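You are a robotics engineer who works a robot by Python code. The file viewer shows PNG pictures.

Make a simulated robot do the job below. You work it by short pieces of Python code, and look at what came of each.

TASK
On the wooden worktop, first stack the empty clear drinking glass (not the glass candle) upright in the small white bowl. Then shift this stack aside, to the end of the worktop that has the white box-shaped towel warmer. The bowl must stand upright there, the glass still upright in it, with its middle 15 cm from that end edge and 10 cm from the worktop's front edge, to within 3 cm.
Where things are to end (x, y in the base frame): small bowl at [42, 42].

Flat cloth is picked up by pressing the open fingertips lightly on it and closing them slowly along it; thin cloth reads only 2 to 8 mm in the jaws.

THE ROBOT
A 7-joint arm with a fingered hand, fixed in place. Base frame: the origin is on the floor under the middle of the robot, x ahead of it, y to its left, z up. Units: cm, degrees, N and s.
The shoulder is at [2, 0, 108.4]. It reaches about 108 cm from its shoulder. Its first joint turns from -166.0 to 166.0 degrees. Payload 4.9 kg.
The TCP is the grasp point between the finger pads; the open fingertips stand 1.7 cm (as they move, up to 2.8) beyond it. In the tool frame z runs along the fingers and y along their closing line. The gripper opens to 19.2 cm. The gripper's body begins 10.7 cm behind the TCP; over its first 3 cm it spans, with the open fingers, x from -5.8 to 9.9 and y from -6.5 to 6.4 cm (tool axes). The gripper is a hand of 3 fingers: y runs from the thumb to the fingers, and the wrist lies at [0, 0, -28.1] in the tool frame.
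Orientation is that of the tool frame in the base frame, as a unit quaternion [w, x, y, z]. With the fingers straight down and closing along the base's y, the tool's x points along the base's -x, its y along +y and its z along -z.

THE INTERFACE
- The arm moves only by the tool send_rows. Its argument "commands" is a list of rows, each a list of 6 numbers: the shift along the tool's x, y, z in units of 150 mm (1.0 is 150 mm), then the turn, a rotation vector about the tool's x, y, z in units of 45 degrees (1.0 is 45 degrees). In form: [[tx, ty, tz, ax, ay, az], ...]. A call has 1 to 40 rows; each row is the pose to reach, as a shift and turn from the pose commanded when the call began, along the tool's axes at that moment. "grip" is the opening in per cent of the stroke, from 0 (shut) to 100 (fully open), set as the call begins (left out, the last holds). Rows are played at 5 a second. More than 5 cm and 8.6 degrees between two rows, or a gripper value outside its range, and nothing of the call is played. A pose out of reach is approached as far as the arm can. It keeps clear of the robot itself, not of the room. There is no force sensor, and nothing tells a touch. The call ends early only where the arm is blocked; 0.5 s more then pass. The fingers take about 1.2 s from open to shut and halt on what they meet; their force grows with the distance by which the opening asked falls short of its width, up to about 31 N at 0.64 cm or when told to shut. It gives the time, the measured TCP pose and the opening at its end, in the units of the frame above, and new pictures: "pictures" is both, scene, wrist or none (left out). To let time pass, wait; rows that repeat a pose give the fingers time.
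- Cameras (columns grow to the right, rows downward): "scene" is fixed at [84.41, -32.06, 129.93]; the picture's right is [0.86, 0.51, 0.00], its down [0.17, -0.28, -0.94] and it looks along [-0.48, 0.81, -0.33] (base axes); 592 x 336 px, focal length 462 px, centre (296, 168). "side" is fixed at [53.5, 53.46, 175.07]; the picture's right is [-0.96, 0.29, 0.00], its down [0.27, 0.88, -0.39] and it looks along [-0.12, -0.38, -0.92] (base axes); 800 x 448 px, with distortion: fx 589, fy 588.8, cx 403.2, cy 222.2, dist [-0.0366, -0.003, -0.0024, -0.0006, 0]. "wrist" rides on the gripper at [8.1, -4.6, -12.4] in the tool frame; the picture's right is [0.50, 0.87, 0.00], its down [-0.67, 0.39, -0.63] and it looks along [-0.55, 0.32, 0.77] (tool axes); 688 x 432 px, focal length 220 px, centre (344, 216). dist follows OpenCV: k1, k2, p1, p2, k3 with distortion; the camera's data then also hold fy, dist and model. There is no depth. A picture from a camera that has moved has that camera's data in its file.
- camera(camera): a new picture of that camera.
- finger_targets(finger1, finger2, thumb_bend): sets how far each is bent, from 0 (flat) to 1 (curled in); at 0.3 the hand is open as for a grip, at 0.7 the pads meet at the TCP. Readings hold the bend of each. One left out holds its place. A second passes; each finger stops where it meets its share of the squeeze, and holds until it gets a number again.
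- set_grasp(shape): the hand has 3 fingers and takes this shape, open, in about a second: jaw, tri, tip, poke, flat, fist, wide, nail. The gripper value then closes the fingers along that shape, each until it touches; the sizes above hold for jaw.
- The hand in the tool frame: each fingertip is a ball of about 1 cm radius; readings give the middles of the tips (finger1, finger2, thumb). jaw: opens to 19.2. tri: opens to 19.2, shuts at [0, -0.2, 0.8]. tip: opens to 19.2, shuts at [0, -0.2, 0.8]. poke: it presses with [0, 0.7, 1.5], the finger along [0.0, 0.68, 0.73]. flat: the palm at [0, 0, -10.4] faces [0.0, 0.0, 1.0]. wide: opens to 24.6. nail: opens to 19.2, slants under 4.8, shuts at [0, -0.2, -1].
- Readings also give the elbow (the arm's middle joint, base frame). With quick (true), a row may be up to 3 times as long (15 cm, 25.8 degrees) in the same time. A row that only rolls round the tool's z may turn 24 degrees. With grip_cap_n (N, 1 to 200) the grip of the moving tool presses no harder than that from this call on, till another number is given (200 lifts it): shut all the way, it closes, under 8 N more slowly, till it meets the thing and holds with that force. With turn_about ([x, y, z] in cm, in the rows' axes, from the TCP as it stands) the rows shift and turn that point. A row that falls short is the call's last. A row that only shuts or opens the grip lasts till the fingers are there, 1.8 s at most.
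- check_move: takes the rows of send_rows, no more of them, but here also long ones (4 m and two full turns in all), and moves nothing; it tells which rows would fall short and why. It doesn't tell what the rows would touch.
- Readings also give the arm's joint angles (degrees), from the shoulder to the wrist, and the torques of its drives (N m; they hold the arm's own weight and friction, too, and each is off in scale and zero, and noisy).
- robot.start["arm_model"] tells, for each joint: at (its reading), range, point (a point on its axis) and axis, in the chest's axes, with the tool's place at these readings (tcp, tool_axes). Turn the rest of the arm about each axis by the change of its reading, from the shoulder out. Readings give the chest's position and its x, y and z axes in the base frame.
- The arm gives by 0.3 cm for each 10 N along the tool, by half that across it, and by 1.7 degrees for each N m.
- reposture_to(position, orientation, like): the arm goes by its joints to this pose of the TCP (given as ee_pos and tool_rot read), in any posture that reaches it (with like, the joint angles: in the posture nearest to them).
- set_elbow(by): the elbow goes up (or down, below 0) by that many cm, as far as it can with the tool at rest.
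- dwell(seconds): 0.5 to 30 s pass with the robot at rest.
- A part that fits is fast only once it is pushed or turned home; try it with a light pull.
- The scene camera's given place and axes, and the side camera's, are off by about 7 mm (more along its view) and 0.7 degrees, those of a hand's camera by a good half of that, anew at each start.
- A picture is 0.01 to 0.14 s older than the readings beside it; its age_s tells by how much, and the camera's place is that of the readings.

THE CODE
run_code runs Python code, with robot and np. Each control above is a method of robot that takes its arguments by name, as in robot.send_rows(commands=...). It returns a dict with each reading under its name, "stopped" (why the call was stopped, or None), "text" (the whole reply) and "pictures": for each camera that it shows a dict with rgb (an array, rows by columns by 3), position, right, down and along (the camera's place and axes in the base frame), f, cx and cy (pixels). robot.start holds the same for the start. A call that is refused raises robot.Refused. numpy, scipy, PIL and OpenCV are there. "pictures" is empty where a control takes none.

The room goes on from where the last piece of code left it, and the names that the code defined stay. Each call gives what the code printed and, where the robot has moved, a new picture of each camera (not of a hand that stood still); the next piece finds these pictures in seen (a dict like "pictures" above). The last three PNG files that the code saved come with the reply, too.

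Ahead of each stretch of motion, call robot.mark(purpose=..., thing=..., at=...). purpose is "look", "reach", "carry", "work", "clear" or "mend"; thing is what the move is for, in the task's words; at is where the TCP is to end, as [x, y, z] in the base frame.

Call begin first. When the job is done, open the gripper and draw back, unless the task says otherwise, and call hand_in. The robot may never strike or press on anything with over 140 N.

Request:
begin()

```text
The code runs in /workdir/runs/start0.
time_s: 0.0
ee_pos: [49.57, 12.16, 111.45]
tool_rot: [0.0, -0.001, 1.0, 0.0]
finger_gap: 19.19
shape: jaw
bend: [0.3, 0.3, 0.3]
fingertips: [[9.13, 5.36, 0.88], [-9.06, 5.25, 0.75], [0.04, -10.6, 0.86]]
joint angles: [-22.4, -0.8, 10.2, 91.6, 0.0, 79.0, -67.6]
joint torques: [0.5, -15.04, -18.27, -13.3, -1.27, 0.11, 0.1]
elbow: [8.07, 2.43, 143.84]
chest position: [0.04, 0.06, 108.33]
chest axes: [[1.0, 0.0, 0.0], [0.0, 1.0, 0.0], [0.0, 0.0, 1.0]]
at 0 s; pictures: scene, wrist, side
```

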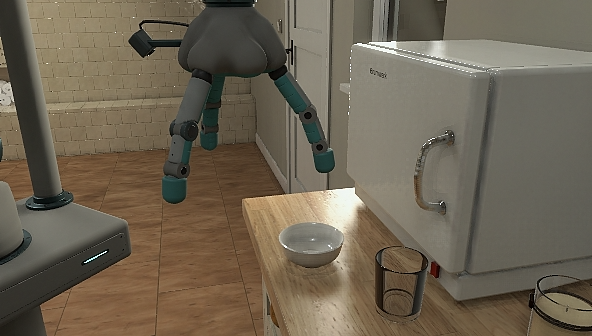

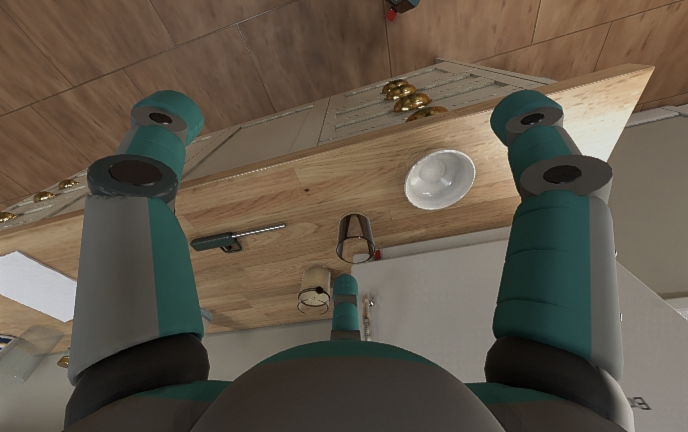

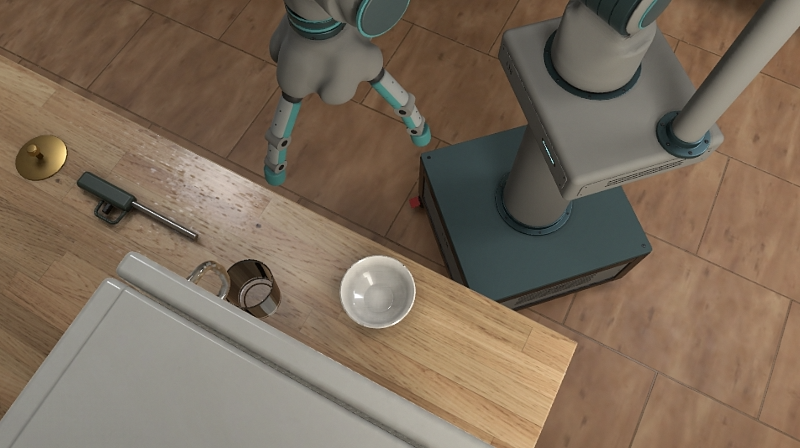

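```python
from PIL import Image
import cv2, json
S=robot.start
print({k:v for k,v in S.items() if k not in('pictures','text')})
for n,p in S['pictures'].items():
    print(n,{k:v for k,v in p.items() if k!='rgb'})
    Image.fromarray(p['rgb']).save(f'{n}0_raw.png')
def crop(p,box,s,name):
    im=Image.fromarray(p['rgb'] if isinstance(p,dict) else p).crop(box)
    im=im.resize((im.width*s,im.height*s),Image.BICUBIC); im.save(name)
P=S['pictures']
crop(P['scene'],(230,170,592,336),4,'a.png')
crop(P['side'],(170,220,600,448),3,'b.png')
crop(P['wrist'],(270,120,520,340),5,'c.png')
```

```text
{'stopped': None, 'time_s': 0.0, 'ee_pos': [49.57, 12.16, 111.45], 'tool_rot': [0.0, -0.001, 1.0, 0.0], 'finger_gap': 19.19, 'shape': 'jaw', 'bend': [0.3, 0.3, 0.3], 'fingertips': [[9.13, 5.36, 0.88], [-9.06, 5.25, 0.75], [0.04, -10.6, 0.86]], 'joint angles': [-22.4, -0.8, 10.2, 91.6, 0.0, 79.0, -67.6], 'joint torques': [0.5, -15.04, -18.27, -13.3, -1.27, 0.11, 0.1], 'elbow': [8.07, 2.43, 143.84], 'chest position': [0.04, 0.06, 108.33], 'chest axes': [[1.0, 0.0, 0.0], [0.0, 1.0, 0.0], [0.0, 0.0, 1.0]], 'arm_model': {'at': [-22.36, -0.82, 10.16, 91.65, 0.01, 78.96, -67.63], 'range': [[-164.0, 164.0], [-84.0, 118.0], [-26.0, 95.0], [2.0, 147.0], [-164.0, 164.0], [-115.0, 115.0], [-172.0, 172.0]], 'point': [[2.0, 0.0, -17.32], [1.99, -0.01, 0.02], [1.76, -0.1, 18.11], [8.09, 2.5, 35.31], [21.02, 7.82, 36.63], [49.62, 12.21, 31.17], [49.63, 12.21, 24.17]], 'axis': [[0.0, 0.0, -1.0], [-0.3804, 0.9248, 0.0], [-0.3804, 0.9248, 0.0], [-0.3804, 0.9248, 0.0], [0.9079, 0.3734, -0.1906], [-0.3804, 0.9248, 0.0001], [0.0007, 0.0004, -1.0]], 'slides': [False, False, False, False, False, False, False], 'tcp': [49.64, 12.22, 3.06], 'tool_axes': [[-1.0, 0.0003, -0.0007], [0.0003, 1.0, 0.0004], [0.0007,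 0.0004, -1.0]]}}
scene {'position': array([ 84.41, -32.06, 129.93]), 'right': array([0.8583, 0.5131, 0.    ]), 'down': array([ 0.1691, -0.2829, -0.9441]), 'along': array([-0.4844,  0.8104, -0.3296]), 'f': 461.6, 'cx': 296.0, 'cy': 168.0, 'age_s': 0.122}
wrist {'position': array([ 41.61,   7.68, 123.84]), 'right': array([-4.998e-01,  8.661e-01, -5.000e-04]), 'down': array([0.6713, 0.3877, 0.6316]), 'along': array([ 0.5472,  0.3154, -0.7753]), 'f': 219.5, 'cx': 344.0, 'cy': 216.0, 'age_s': 0.109}
side {'position': array([ 53.5 ,  53.46, 175.07]), 'right': array([-0.9557,  0.2943,  0.    ]), 'down': array([ 0.2706,  0.8788, -0.393 ]), 'along': array([-0.1156, -0.3756, -0.9196]), 'f': 589.0, 'cx': 403.2, 'cy': 222.2, 'fy': 588.8, 'dist': array([-0.0366, -0.003 , -0.0024, -0.0006,  0.    ]), 'model': 'radial', 'age_s': 0.131}
at 0 s; pictures: a.png, b.png, c.png
```

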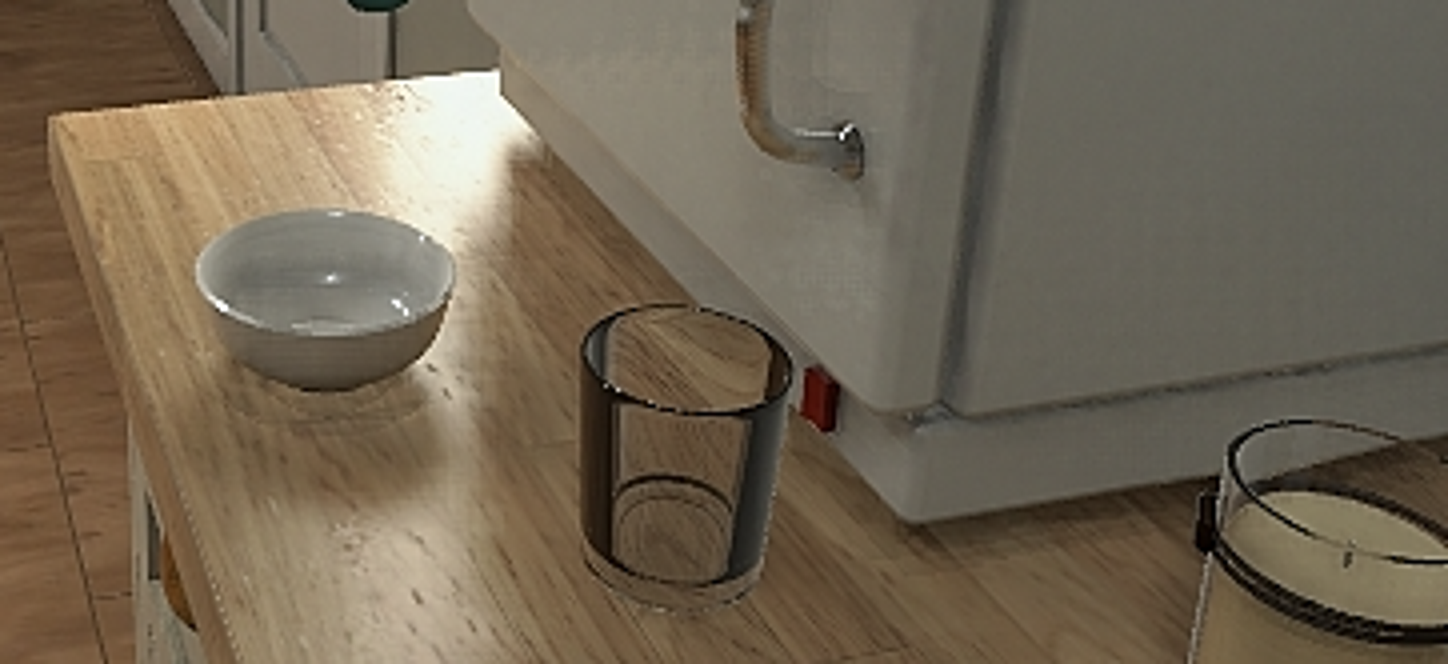

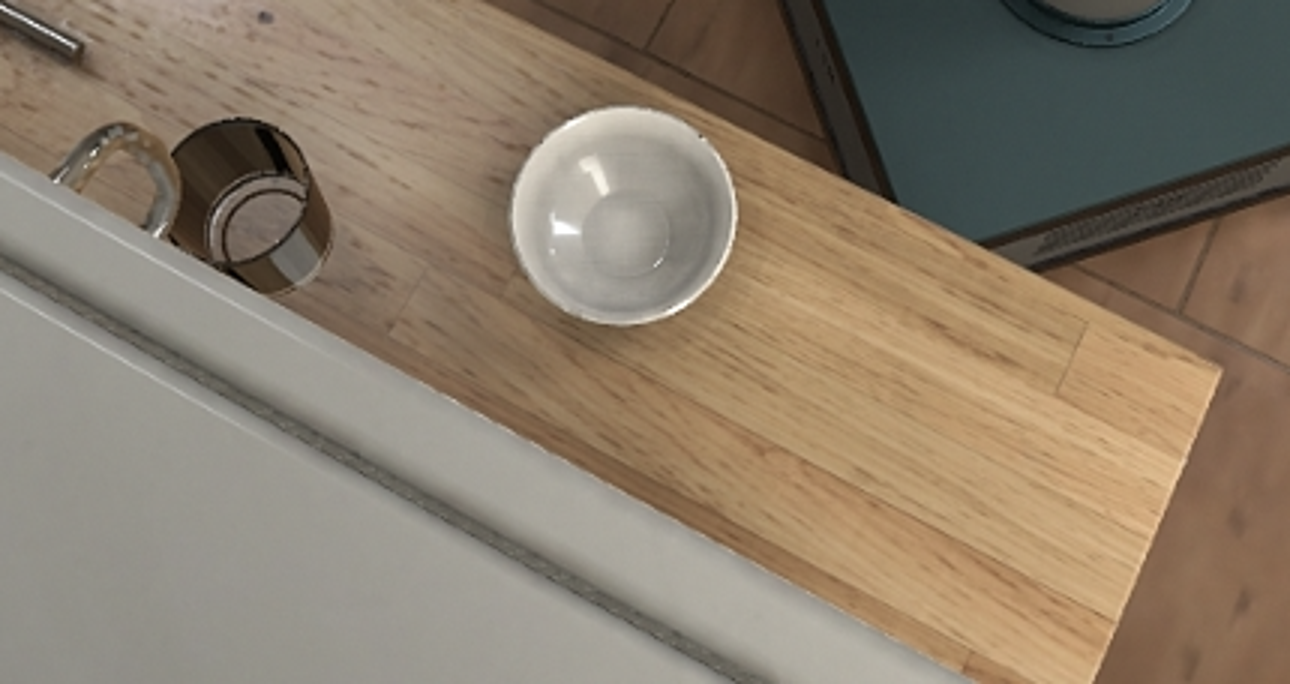

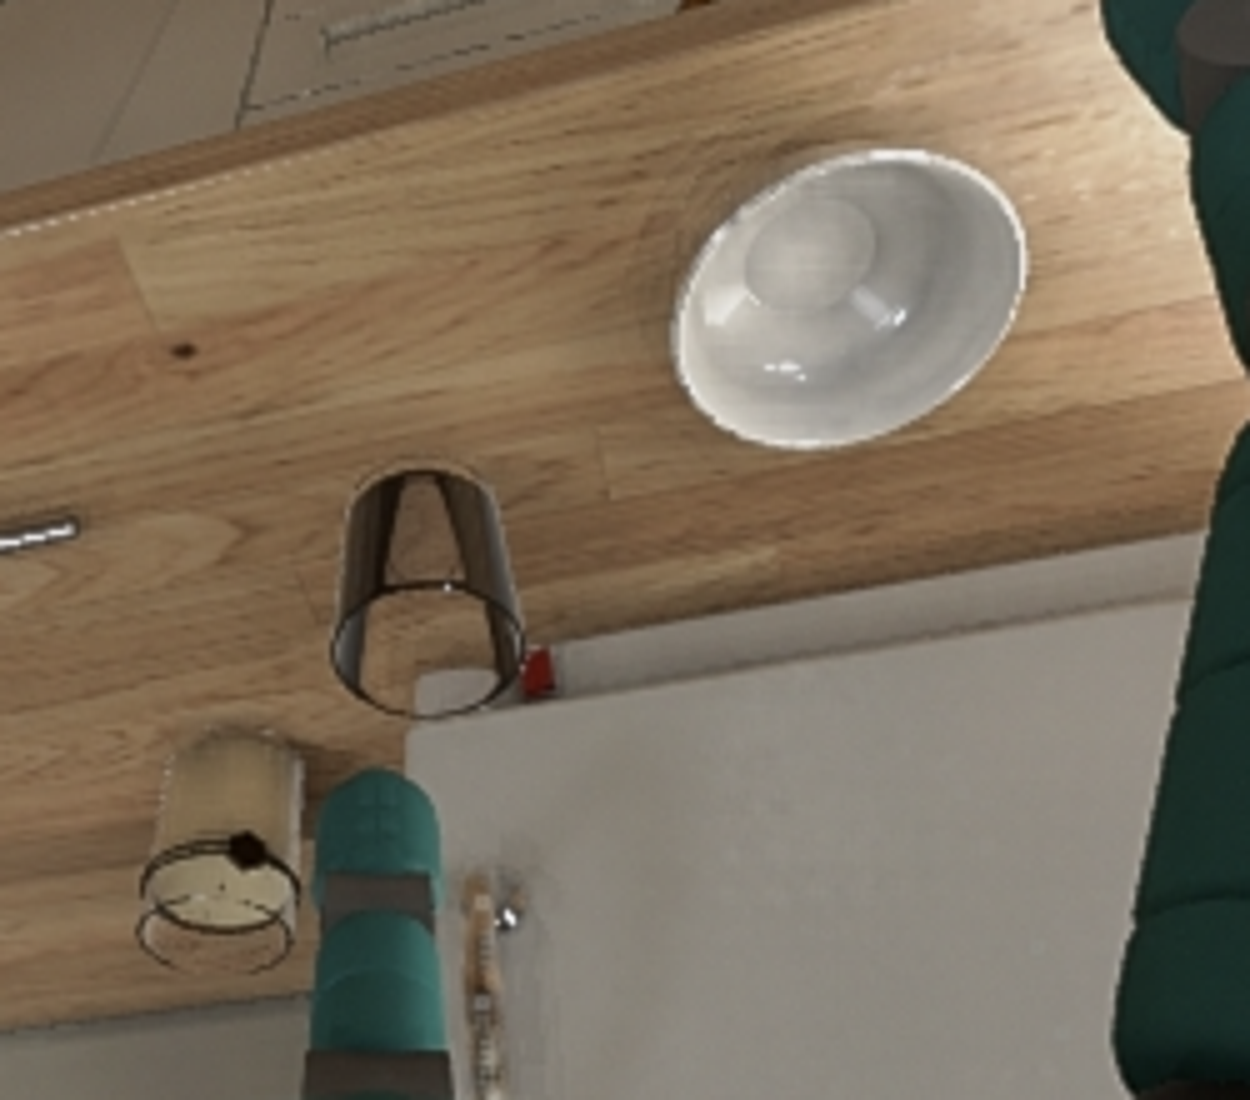

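```python
def ray(c,u,v):
    fy=c.get('fy',c['f'])
    if 'dist' in c:
        K=np.array([[c['f'],0,c['cx']],[0,fy,c['cy']],[0,0,1.]])
        x,y=cv2.undistortPoints(np.array([[[u,v]]],float),K,np.array(c['dist'],float))[0,0]
    else: x,y=(u-c['cx'])/c['f'],(v-c['cy'])/fy
    d=np.array(c['along'])+x*np.array(c['right'])+y*np.array(c['down'])
    return np.array(c['position'],float),d/np.linalg.norm(d)
def proj(c,X):
    X=np.atleast_2d(np.array(X,float))-c['position']
    z=X@c['along'];x=X@c['right']/z;y=X@c['down']/z
    if 'dist' in c:
        k1,k2,p1,p2,k3=c['dist'];r2=x*x+y*y
        s=1+k1*r2+k2*r2**2+k3*r2**3
        x,y=x*s+2*p1*x*y+p2*(r2+2*x*x),y*s+p1*(r2+2*y*y)+2*p2*x*y
    return np.c_[c['cx']+c['f']*x,c['cy']+c.get('fy',c['f'])*y]
def tri(obs):
    A=np.zeros((3,3));b=np.zeros(3);R=[]
    for c,u,v in obs:
        o,d=ray(c,u,v);M=np.eye(3)-np.outer(d,d);A+=M;b+=M@o;R.append((o,M))
    X=np.linalg.solve(A,b)
    return X.round(2),[round(float(np.linalg.norm(M@(X-o))),2) for o,M in R]
def onz(c,u,v,z):
    o,d=ray(c,u,v);return (o+d*(z-o[2])/d[2]).round(2)
sc,sd,wr=P['scene'],P['side'],P['wrist']
print('corner',tri([(sc,242.3,199.2),(sd,577,343),(wr,655,66)]))
print('bowl rim',tri([(sc,311.5,238),(sd,378,292),(wr,440,179.5)]))
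print('glass rim',tri([(sc,401.7,259.7),(wr,355.6,250)]))
print('warmer base corner',tri([(sc,458.5,300.5),(wr,353.5,255)]))
crop(sc,(320,20,592,230),5,'a.png')
crop(sd,(60,160,330,380),5,'b.png')
crop(wr,(480,30,688,300),4,'c.png')
```

```text
corner (array([24.02, 44.47, 88.89]), [0.43, 0.2, 0.31])
bowl rim (array([49.86, 29.74, 92.7 ]), [0.62, 0.46, 0.62])
glass rim (array([67.62, 25.25, 95.79]), [0.13, 0.13])
warmer base corner (array([75.33, 29.73, 89.15]), [0.01, 0.01])
at 0 s; pictures: a.png, b.png, c.png
```

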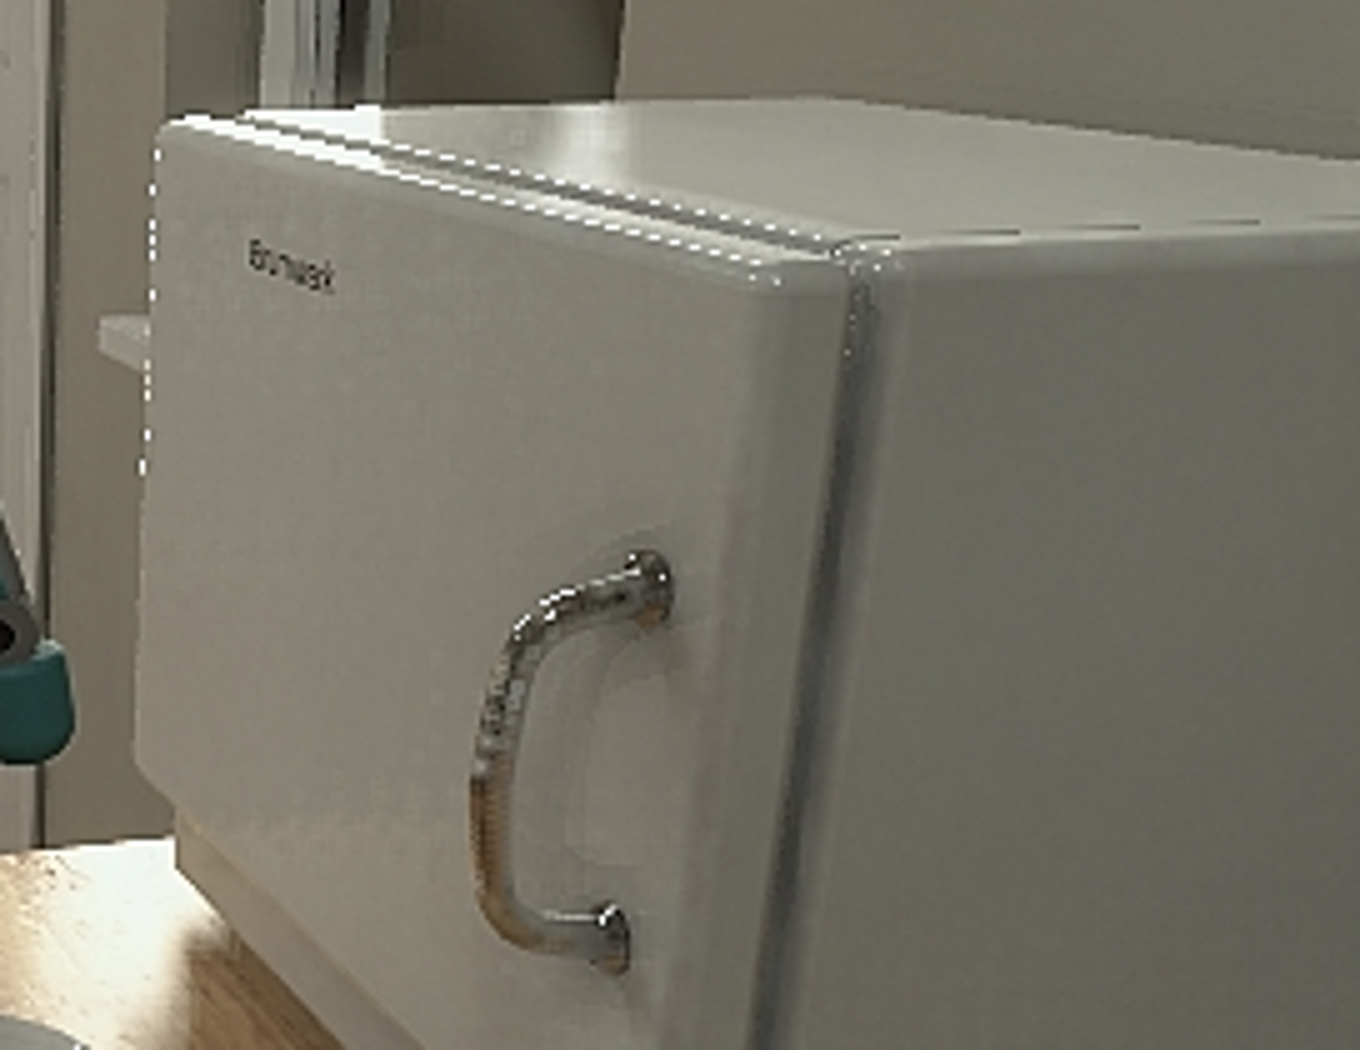

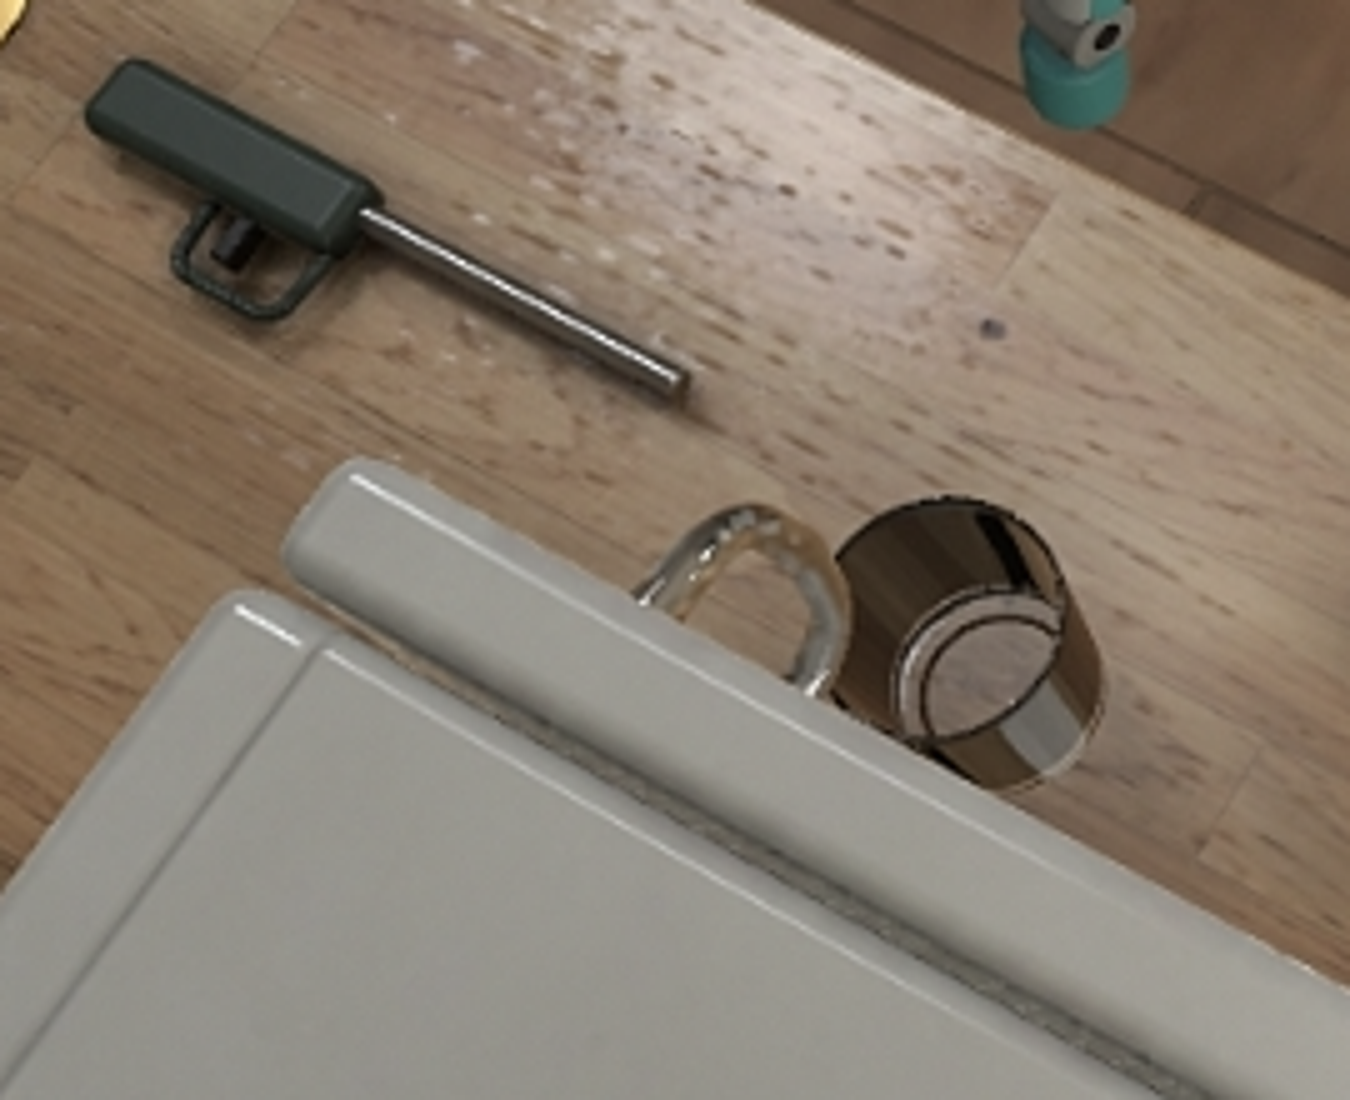

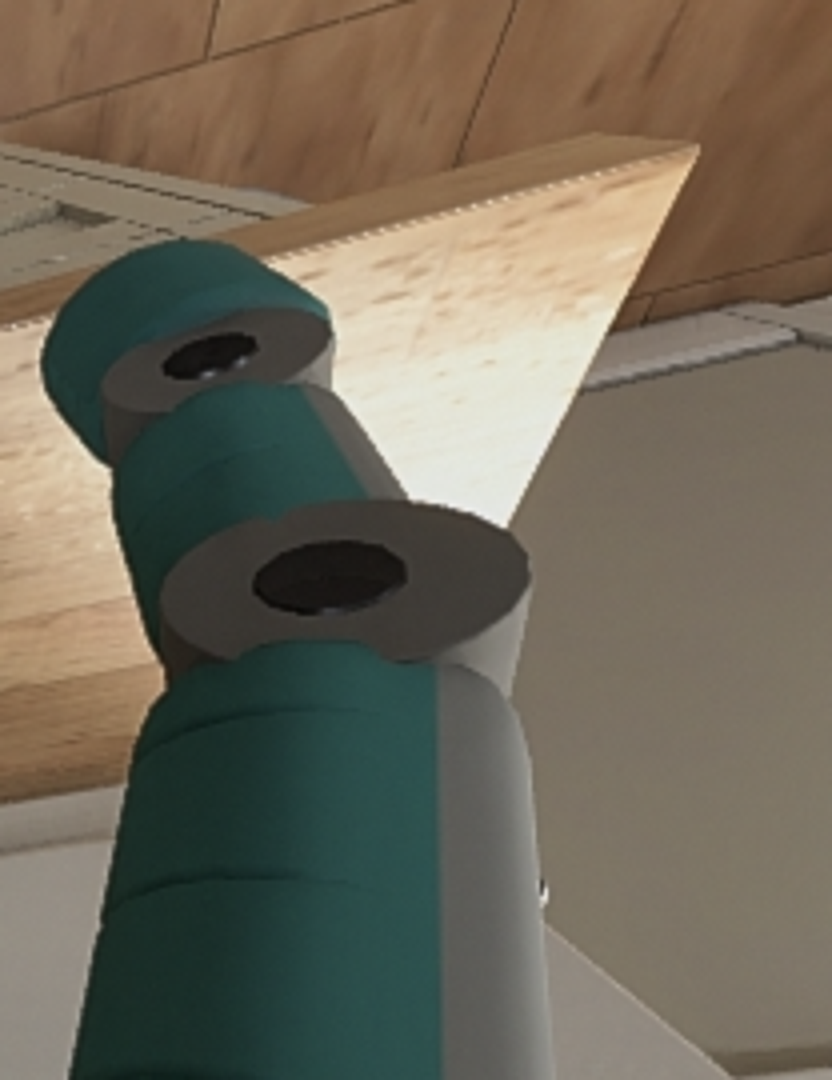

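```python
from scipy.spatial.transform import Rotation as Rot
def Rm(q): return Rot.from_quat([q[1],q[2],q[3],q[0]]).as_matrix()
R0=Rm(S['tool_rot']);tips0=np.array(S['ee_pos'])+np.array(S['fingertips'])@R0.T
print(tips0);print(proj(sc,tips0),proj(sd,tips0),proj(wr,tips0))
crop(sc,(120,0,360,220),5,'a.png')
crop(sd,(250,0,450,200),5,'b.png')
crop(sc,(350,230,450,330),10,'c.png')
```

```text
[[ 40.42929827  17.5017293  110.57      ]
 [ 58.61948189  17.42810948 110.7       ]
 [ 49.55120006   1.5599412  110.59      ]]
[[212.19433424 146.36318794]
 [321.50431455 166.38406526]
 [180.21157383 194.07692127]] [[418.32087113 144.64083971]
 [276.81094365 181.51485881]
 [317.85975036  63.84269441]] [[500.84435327 123.54666116]
 [343.49494204 283.09202111]
 [183.75089994 122.39817912]]
at 0 s; pictures: a.png, b.png, c.png
```

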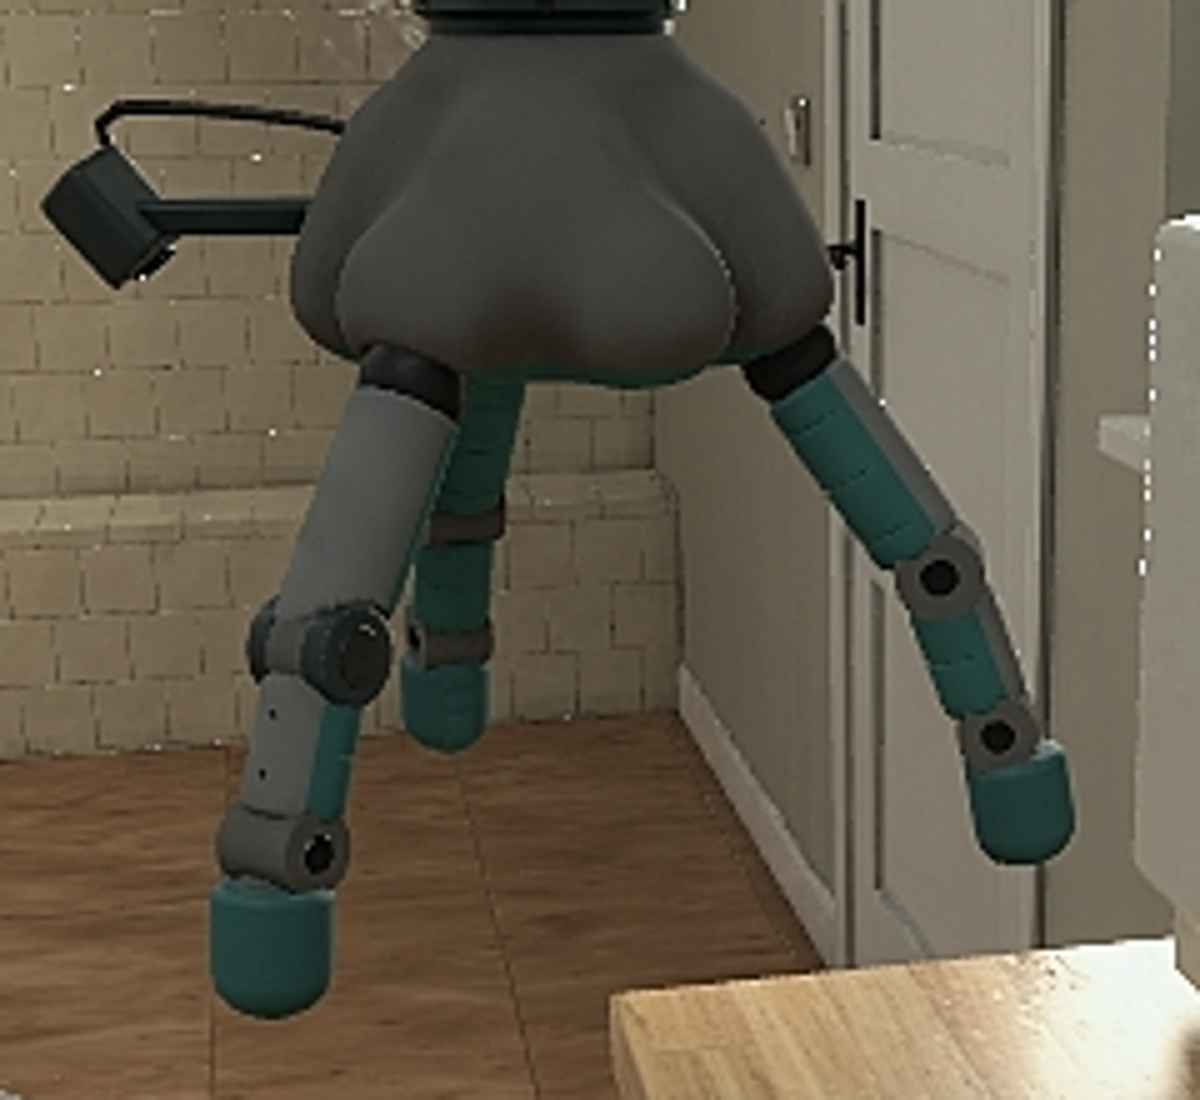

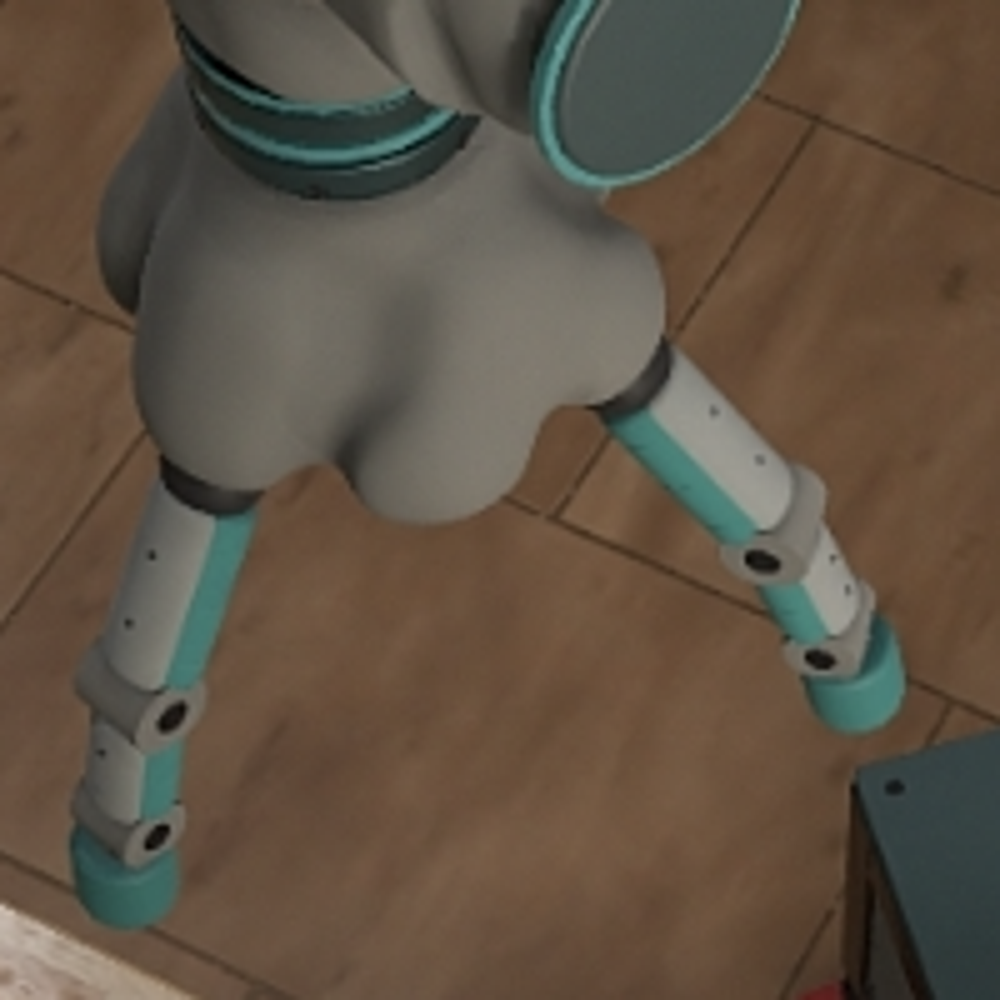

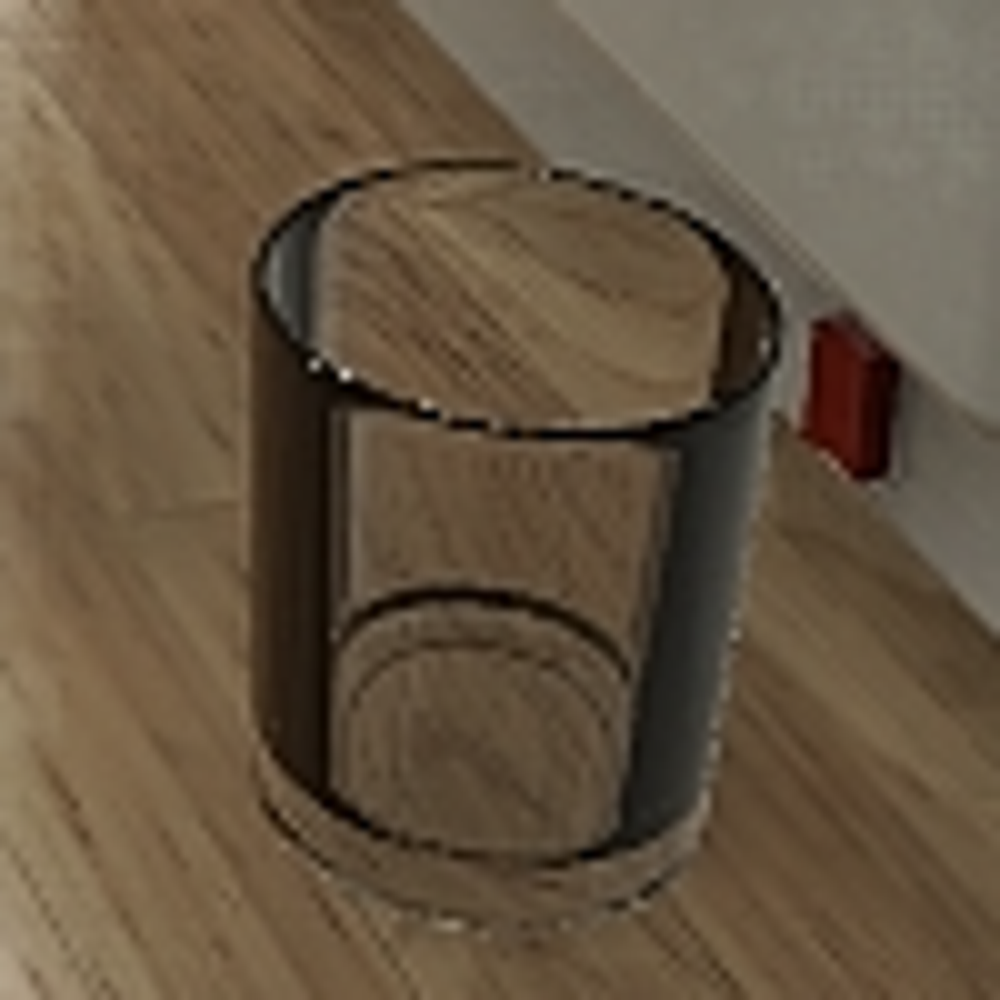

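```python
from scipy.optimize import least_squares
def cv(pts,o,s): return np.array(pts,float)/s+np.array(o)
def adj(c,p):
    c=dict(c);Rr=Rot.from_rotvec(np.radians(p[3:6])).as_matrix()
    c['position']=c['position']+p[:3]
    for k in('right','down','along'):c[k]=Rr@c[k]
    return c
def onzf(c,u,v,z):
    o,d=ray(c,u,v);return o+d*(z-o[2])/d[2]
th=np.linspace(0,2*np.pi,721)
def circ(x,y,z,r): return np.c_[x+r*np.cos(th),y+r*np.sin(th),np.full_like(th,z)]
def dcurve(c,X,pts):
    q=proj(c,X);out=[]
    for p in pts:
        i=min(np.argmin(((q-p)**2).sum(1)),len(q)-2);t=q[i+1]-q[i];t/=np.linalg.norm(t)
        out.append(t[0]*(p-q[i])[1]-t[1]*(p-q[i])[0])
    return out
bowl={'sc':cv([(196,272),(456,270),(328,209),(325,337)],(230,170),4),
 'sd':cv([(510,217),(739,213),(625,105),(625,325)],(170,220),3),
 'wr':cv([(672,340),(1028,262),(885,148),(810,450),(740,208),(960,387)],(270,120),5)}
grim={'sc':cv([(251,280),(783,320),(480,157),(570,440),(330,375),(680,205)],(350,230),10),
 'sd':cv([(950,494),(835,555),(1066,605),(930,740),(835,699)],(60,160),5),
 'wr':cv([(331,650),(526,648),(428,583),(430,718)],(270,120),5)}
gbase={'sc':cv([(490,932),(258,800),(700,850),(350,895),(620,910)],(350,230),10),
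 'sd':cv([(1106,700),(1010,797),(1070,768)],(60,160),5),
 'wr':cv([(425,459),(350,500),(497,495)],(270,120),5)}
pts_tab=[{'sc':(242.3,199.2),'sd':(577,343),'wr':(655,66.5)},{'sd':(258.2,225.6),'wr':(306.6,190.2)},
 {'sd':(312,309),'wr':(390,205.6)},{'sd':(300,331),'wr':(391.6,219.6)},{'sd':(272,199),'wr':(294,168)},
 {'sc':(458.5,300.5),'wr':(353.3,255)}]
front={'sc':cv([(240,660),(150,400)],(230,170),4),'sd':np.r_[cv([(485,0),(900,205)],(170,220),3),cv([(745,0)],(60,160),5),[(0,55)]],'wr':np.r_[cv([(0,237),(310,157)],(270,120),5),cv([(280,262)],(480,30),4)]}
end={'sc':cv([(495,71),(230,95)],(230,170),4),'sd':cv([(1090,684)],(170,220),3),'wr':cv([(510,525)],(480,30),4)}
tipobs={'sc':[(0,(209,144)),(1,(324.8,165.3)),(2,(174.2,194.5))],'sd':[(0,(421.4,138)),(1,(275.4,176))]}
def unpack(x):
    C={'sc':adj(sc,x[0:6]),'sd':adj(sd,x[6:12]),'wr':adj(wr,x[12:18])};return C
def res(x):
    C=unpack(x);r=[]
    r+=list(x[0:3]/.5)+list(x[3:6]/.5)+list(x[6:9]/.5)+list(x[9:12]/.5)+list(x[12:15]/.3)+list(x[15:18]/.3)
    zt,ang=x[18:20];b=x[20:24];g=x[24:29];ro,zo=x[29:31];T=x[31:].reshape(-1,2)
    for k in C:
        r+=list(np.array(dcurve(C[k],circ(*b),bowl[k]))/.5)
        r+=list(np.array(dcurve(C[k],circ(*g[:4]),grim[k]))/.5)
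        r+=list(np.array(dcurve(C[k],circ(g[0],g[1],zt,g[4]),gbase[k]))/.8)
        e=np.array([np.cos(ang),np.sin(ang),0]);n=np.array([-e[1],e[0],0]);c0=np.r_[T[0],zt]
        s=np.linspace(0,95,200)[:,None]
        if k=='sc': s=s*.6
        r+=list(np.array(dcurve(C[k],c0+s*e,front[k]))/1.)
        r+=list(np.array(dcurve(C[k],c0+s*.4*n,end[k]))/1.)
    for t,ob in zip(T,pts_tab):
        for k,p in ob.items(): r+=list((proj(C[k],np.r_[t,zt])[0]-p)/.8)
    for k,l in tipobs.items():
        for i,p in l:
            d=tips0[i]-S['ee_pos'];d[2]=0;d/=np.linalg.norm(d)
            r+=list((proj(C[k],tips0[i]+ro*d+[0,0,zo])[0]-p)/1.)
    r+=[(ro-.3)/.4,zo/.25]
    return np.array(r)
x0=np.r_[np.zeros(18),89,np.radians(-43),49.9,29.7,92.7,5.5,67.6,25.2,96,3.5,3,0.3,0,np.concatenate([onzf({'sc':sc,'sd':sd,'wr':wr}[list(o)[-1]],*o[list(o)[-1]],89)[:2] for o in pts_tab])]
sol=least_squares(res,x0,loss='soft_l1',diff_step=None);x=sol.x
np.set_printoptions(precision=2,suppress=True,linewidth=160)
print(x[:18].reshape(3,6));print('zt',x[18],np.degrees(x[19]),'bowl',x[20:24],'glass',x[24:29],x[29:31]);print(x[31:].reshape(-1,2));print(res(x))
cov=np.linalg.inv(sol.jac.T@sol.jac);print(np.sqrt(np.diag(cov))[18:31])
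C=unpack(x);zt=x[18];ang=x[19];E=np.array([np.cos(ang),np.sin(ang),0]);N=np.array([-E[1],E[0],0]);c0=np.r_[x[31:33],zt]
print('target',c0+15*E+10*N)
```

```text
[[-0.27  1.1  -0.1  -0.58  0.11  0.14]
 [ 0.34  0.77  0.34  0.27 -0.03 -0.05]
 [ 0.35  0.01 -0.12 -0.37  0.02 -0.02]]
zt 87.92003708725129 -44.88634737003675 bowl [50.15 30.09 92.36  5.56] glass [67.52 24.73 96.12  3.62  3.23] [0.41 0.03]
[[23.75 45.27]
 [65.34 12.64]
 [60.29 28.62]
 [62.91 31.31]
 [62.18  8.72]
 [74.81 30.94]]
[-0.54  2.2  -0.2  -1.15  0.22  0.29  0.67  1.55  0.68  0.53 -0.07 -0.1   1.18  0.02 -0.39 -1.24  0.06 -0.06 -1.13 -0.14  0.53  0.59  0.01  0.11  0.98  1.25
  0.2   0.74  0.5  -0.15  0.42  0.69 -0.34  0.62  0.06  0.29 -0.59 -0.13  0.37 -0.01 -0.32 -0.06 -0.57 -0.29 -0.43 -0.59 -0.33  0.22 -0.    0.49  0.69 -0.48
 -0.19  0.   -0.01  0.11  0.14  0.61  0.1  -0.31 -0.06 -0.09  0.68  0.35 -1.97 -0.63  0.4   0.08 -0.08 -0.98 -0.62  0.05 -0.2   0.62 -1.08  0.3   0.69  0.19
 -0.32  0.08  0.53  0.62  0.04 -0.6   0.57 -0.23 -0.34  0.62  0.23  0.42  0.09 -0.37  0.34  0.47  1.25  8.8  -3.98  0.68 -0.11 -0.11 -0.77  0.1   0.69  0.
  0.03  0.07  0.09  0.27  0.13]
[0.4  0.   0.13 0.2  0.35 0.05 0.19 0.17 0.32 0.04 0.07 0.11 0.21]
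target [41.43 41.77 87.92]
at 0 s; pictures: none, as the robot has not moved
```

```python
pts_tab=pts_tab[:-1];x0=x[:-2]
sol=least_squares(res,x0,loss='soft_l1');x=sol.x
print(x[:18].reshape(3,6));print('zt',x[18],np.degrees(x[19]),'bowl',x[20:24],'glass',x[24:29],x[29:31],x[31:33])
C=unpack(x);zt=x[18];ang=x[19];E=np.array([np.cos(ang),np.sin(ang),0]);N=np.array([-E[1],E[0],0]);c0=np.r_[x[31:33],zt]
XF=x.copy()
print('target',c0+15*E+10*N)
def st(X): X=np.array(X,float)-c0; return np.stack([X@E,X@N,X[...,2]],-1)
def W(s,t,h): return c0+s*E+t*N+np.array([0,0,h])
def ont(c,u,v,t):
    o,d=ray(c,u,v);return o+d*(t-(o-c0)@N)/(d@N)
def ons(c,u,v,s):
    o,d=ray(c,u,v);return o+d*(s-(o-c0)@E)/(d@E)
a,b_,w=C['sc'],C['sd'],C['wr']
print('bowl',st(x[20:23]),'glass',st(x[24:27]))
print('plinth',st(onzf(a,458.5,300.5,zt)),st(onzf(a,355,194,zt)),st(onzf(w,510,226.5,zt)),st(onzf(w,382,248.5,zt)))
X,e=tri([(a,320+768/5,20+275/5),(b_,60+352/5,160+475/5)]);print('door top corner',st(X),e)
X,e=tri([(a,320+610/5,20+935/5),(w,270+510/5,120+900/5)]);print('handle low foot',st(X),e)
hs=st(X)[0]
for p in[(650,590),(520,640),(485,780),(500,900),(472,790)]: print('handle',st(ons(a,320+p[0]/5,20+p[1]/5,hs)))
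for p in[(750,505),(850,600)]: print('handle sd',st(ons(b_,60+p[0]/5,160+p[1]/5,hs)))
td=st(X)[1]
for p in[(160,130),(137,760),(755,290)]: print('door',st(ont(a,320+p[0]/5,20+p[1]/5,td)))
print('door low',st(ont(a,230+880/4,170+410/4,td)))
print('switch',st(tri([(a,435,269.5),(w,378,255)])[0]))
print('lighter tip',st(tri([(b_,197,236.6),(w,285.2,225.4)])[0]))
print('candle',st(tri([(a,567,307),(w,314.3,297.5)])[0]))
print('tcp',st(S['ee_pos']), 'base',st([0,0,108]))
```

```text
[[-0.29  1.16 -0.1  -0.56  0.04  0.19]
 [ 0.27  0.74  0.34  0.29 -0.09 -0.03]
 [ 0.29  0.02 -0.1  -0.41 -0.08 -0.06]]
zt 87.86978598229 -44.87858477585385 bowl [50.16 30.09 92.36  5.56] glass [67.53 24.74 96.14  3.62  3.19] [0.4  0.02] [23.75 45.27]
target [41.44 41.77 87.87]
bowl [29.42  7.88  4.49] glass [45.5  16.34  8.27]
plinth [45.95 26.04  0.  ] [ 3.77 25.76  0.  ] [13.15 26.26  0.  ] [41.09 26.14  0.  ]
door top corner [47.44 22.9  33.67] [0.04, 0.04]
handle low foot [44.21 22.61 14.85] [0.06, 0.06]
handle [44.21 22.7  24.93]
handle [44.21 19.   23.84]
handle [44.21 18.34 19.96]
handle [44.21 19.12 16.37]
handle [44.21 17.98 19.71]
handle sd [44.21 18.53 25.08]
handle sd [44.21 18.3  17.26]
door [ 6.81 22.61 33.72]
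door [ 6.63 22.61  6.77]
door [47.34 22.61 33.3 ]
door low [47.93 22.61  6.6 ]
switch [42.12 24.05  3.41]
lighter tip [59.71 12.66  1.01]
candle [59.22 31.27  7.26]
tcp [41.66 -5.25 23.58] base [ 15.11 -48.84  20.13]
at 0 s; pictures: none, as the robot has not moved
```

```python
print('bowl floor',st(tri([(b_,378.7,298),(w,432.2,171)])[0]),tri([(b_,378.7,298),(w,432.2,171)])[1])
AZ=np.radians([30,150,270])
def finger_pts(rt):
    # rt: radius of the tip's middle; returns (r,z) of base, j2, j3, tip
    L=[6.9,4.55,2.4];best=None
    for b in np.linspace(0,1,201):
        a=np.radians(np.array([33,19,17])+b*np.array([-37,-48,-56]))
        p=np.array([[5.0,-11.6]]+[[l*np.sin(q),l*np.cos(q)] for l,q in zip(L,a)]).cumsum(0)
        e=abs(p[-1,0]-(rt+.25))
        if best is None or e<best[0]:best=(e,p)
    return best[1]
def hand(rt):
    Sx=[]
    p=finger_pts(rt)
    for az in AZ:
        u=np.array([np.cos(az),np.sin(az)])
        for i in range(3):
            for f in np.linspace(0,1,6):
                q=p[i]*(1-f)+p[i+1]*f;Sx.append([*(q[0]*u),q[1],1.25])
        Sx.append([*(p[1][0]*u),p[1][1],1.55])
    for az in np.radians(np.arange(30,360,60)):
        u=np.array([np.cos(az),np.sin(az)])
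        Sx+= [[*(4.3*u),-12.4,2.2],[*(3.3*u),-13.9,2.5],[*(1.9*u),-15.8,2.6]]
    for z in(-18.5,-21,-24): Sx.append([0,0,z,3.5])
    Sx.append([0,0,-28.1,6.5])
    u=np.array([.87,-.494]);Sx+=[[*(10.8*u),-13.6,2.3],[*(7.5*u),-13.6,.8],[*(10*u),-16,1.]]
    return np.array(Sx)
for r_ in(10.6,6.75,4.6,1):print(finger_pts(r_).tolist())
def overlay(c,img,box,s,name,sph=None,curves=()):
    im=np.array(Image.fromarray(img).crop(box).resize(((box[2]-box[0])*s,(box[3]-box[1])*s),Image.BICUBIC))
    if sph is not None:
        for q in sph:
            u=(proj(c,q[:3])[0]-box[:2])*s;z=(q[:3]-c['position'])@c['along']
            cv2.circle(im,tuple(int(v) for v in u),int(q[3]*c['f']/z*s),(255,255,0),1)
    for X in curves:
        u=(proj(c,X)-box[:2])*s
        for p in u[::max(1,len(u)//90)]: cv2.circle(im,(int(p[0]),int(p[1])),1,(255,0,0),-1)
    Image.fromarray(im).save(name)
H=hand(10.6);Hw=np.c_[H[:,:3]@R0.T+S['ee_pos'],H[:,3]]
overlay(a,sc['rgb'],(120,0,360,220),5,'a.png',Hw)
overlay(b_,sd['rgb'],(250,0,450,200),5,'b.png',Hw)
bx,by=x[20:22]
overlay(a,sc['rgb'],(270,210,355,280),14,'c.png',None,[circ(bx,by,zt+4.49,5.56),circ(bx,by,zt+2.5,4.9),circ(bx,by,zt+1,3.7),circ(bx,by,zt,2.4)])
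```

```text
bowl floor [29.42  7.87  0.58] [0.08, 0.08]
[[5.0, -11.6], [8.720561545419557, -5.789025745475613], [10.16580381875907, -1.4746573361539852], [10.845030495911598, 0.8272225740594763]]
[[5.0, -11.6], [7.197394805014284, -5.059246521164687], [7.219630211180095, -0.5093008526195515], [7.017133796447257, 1.8821412232042274]]
[[5.0, -11.6], [6.2929310706415, -4.822217969972047], [5.518477849436052, -0.3386120318721675], [4.832825767664115, 1.9613621468441522]]
[[5.0, -11.6], [4.718879108909483, -4.705729114359338], [2.6645515007664997, -0.6458968421562696], [1.237650337071188, 1.2838578233504534]]
at 0 s; pictures: a.png, b.png, c.png
```

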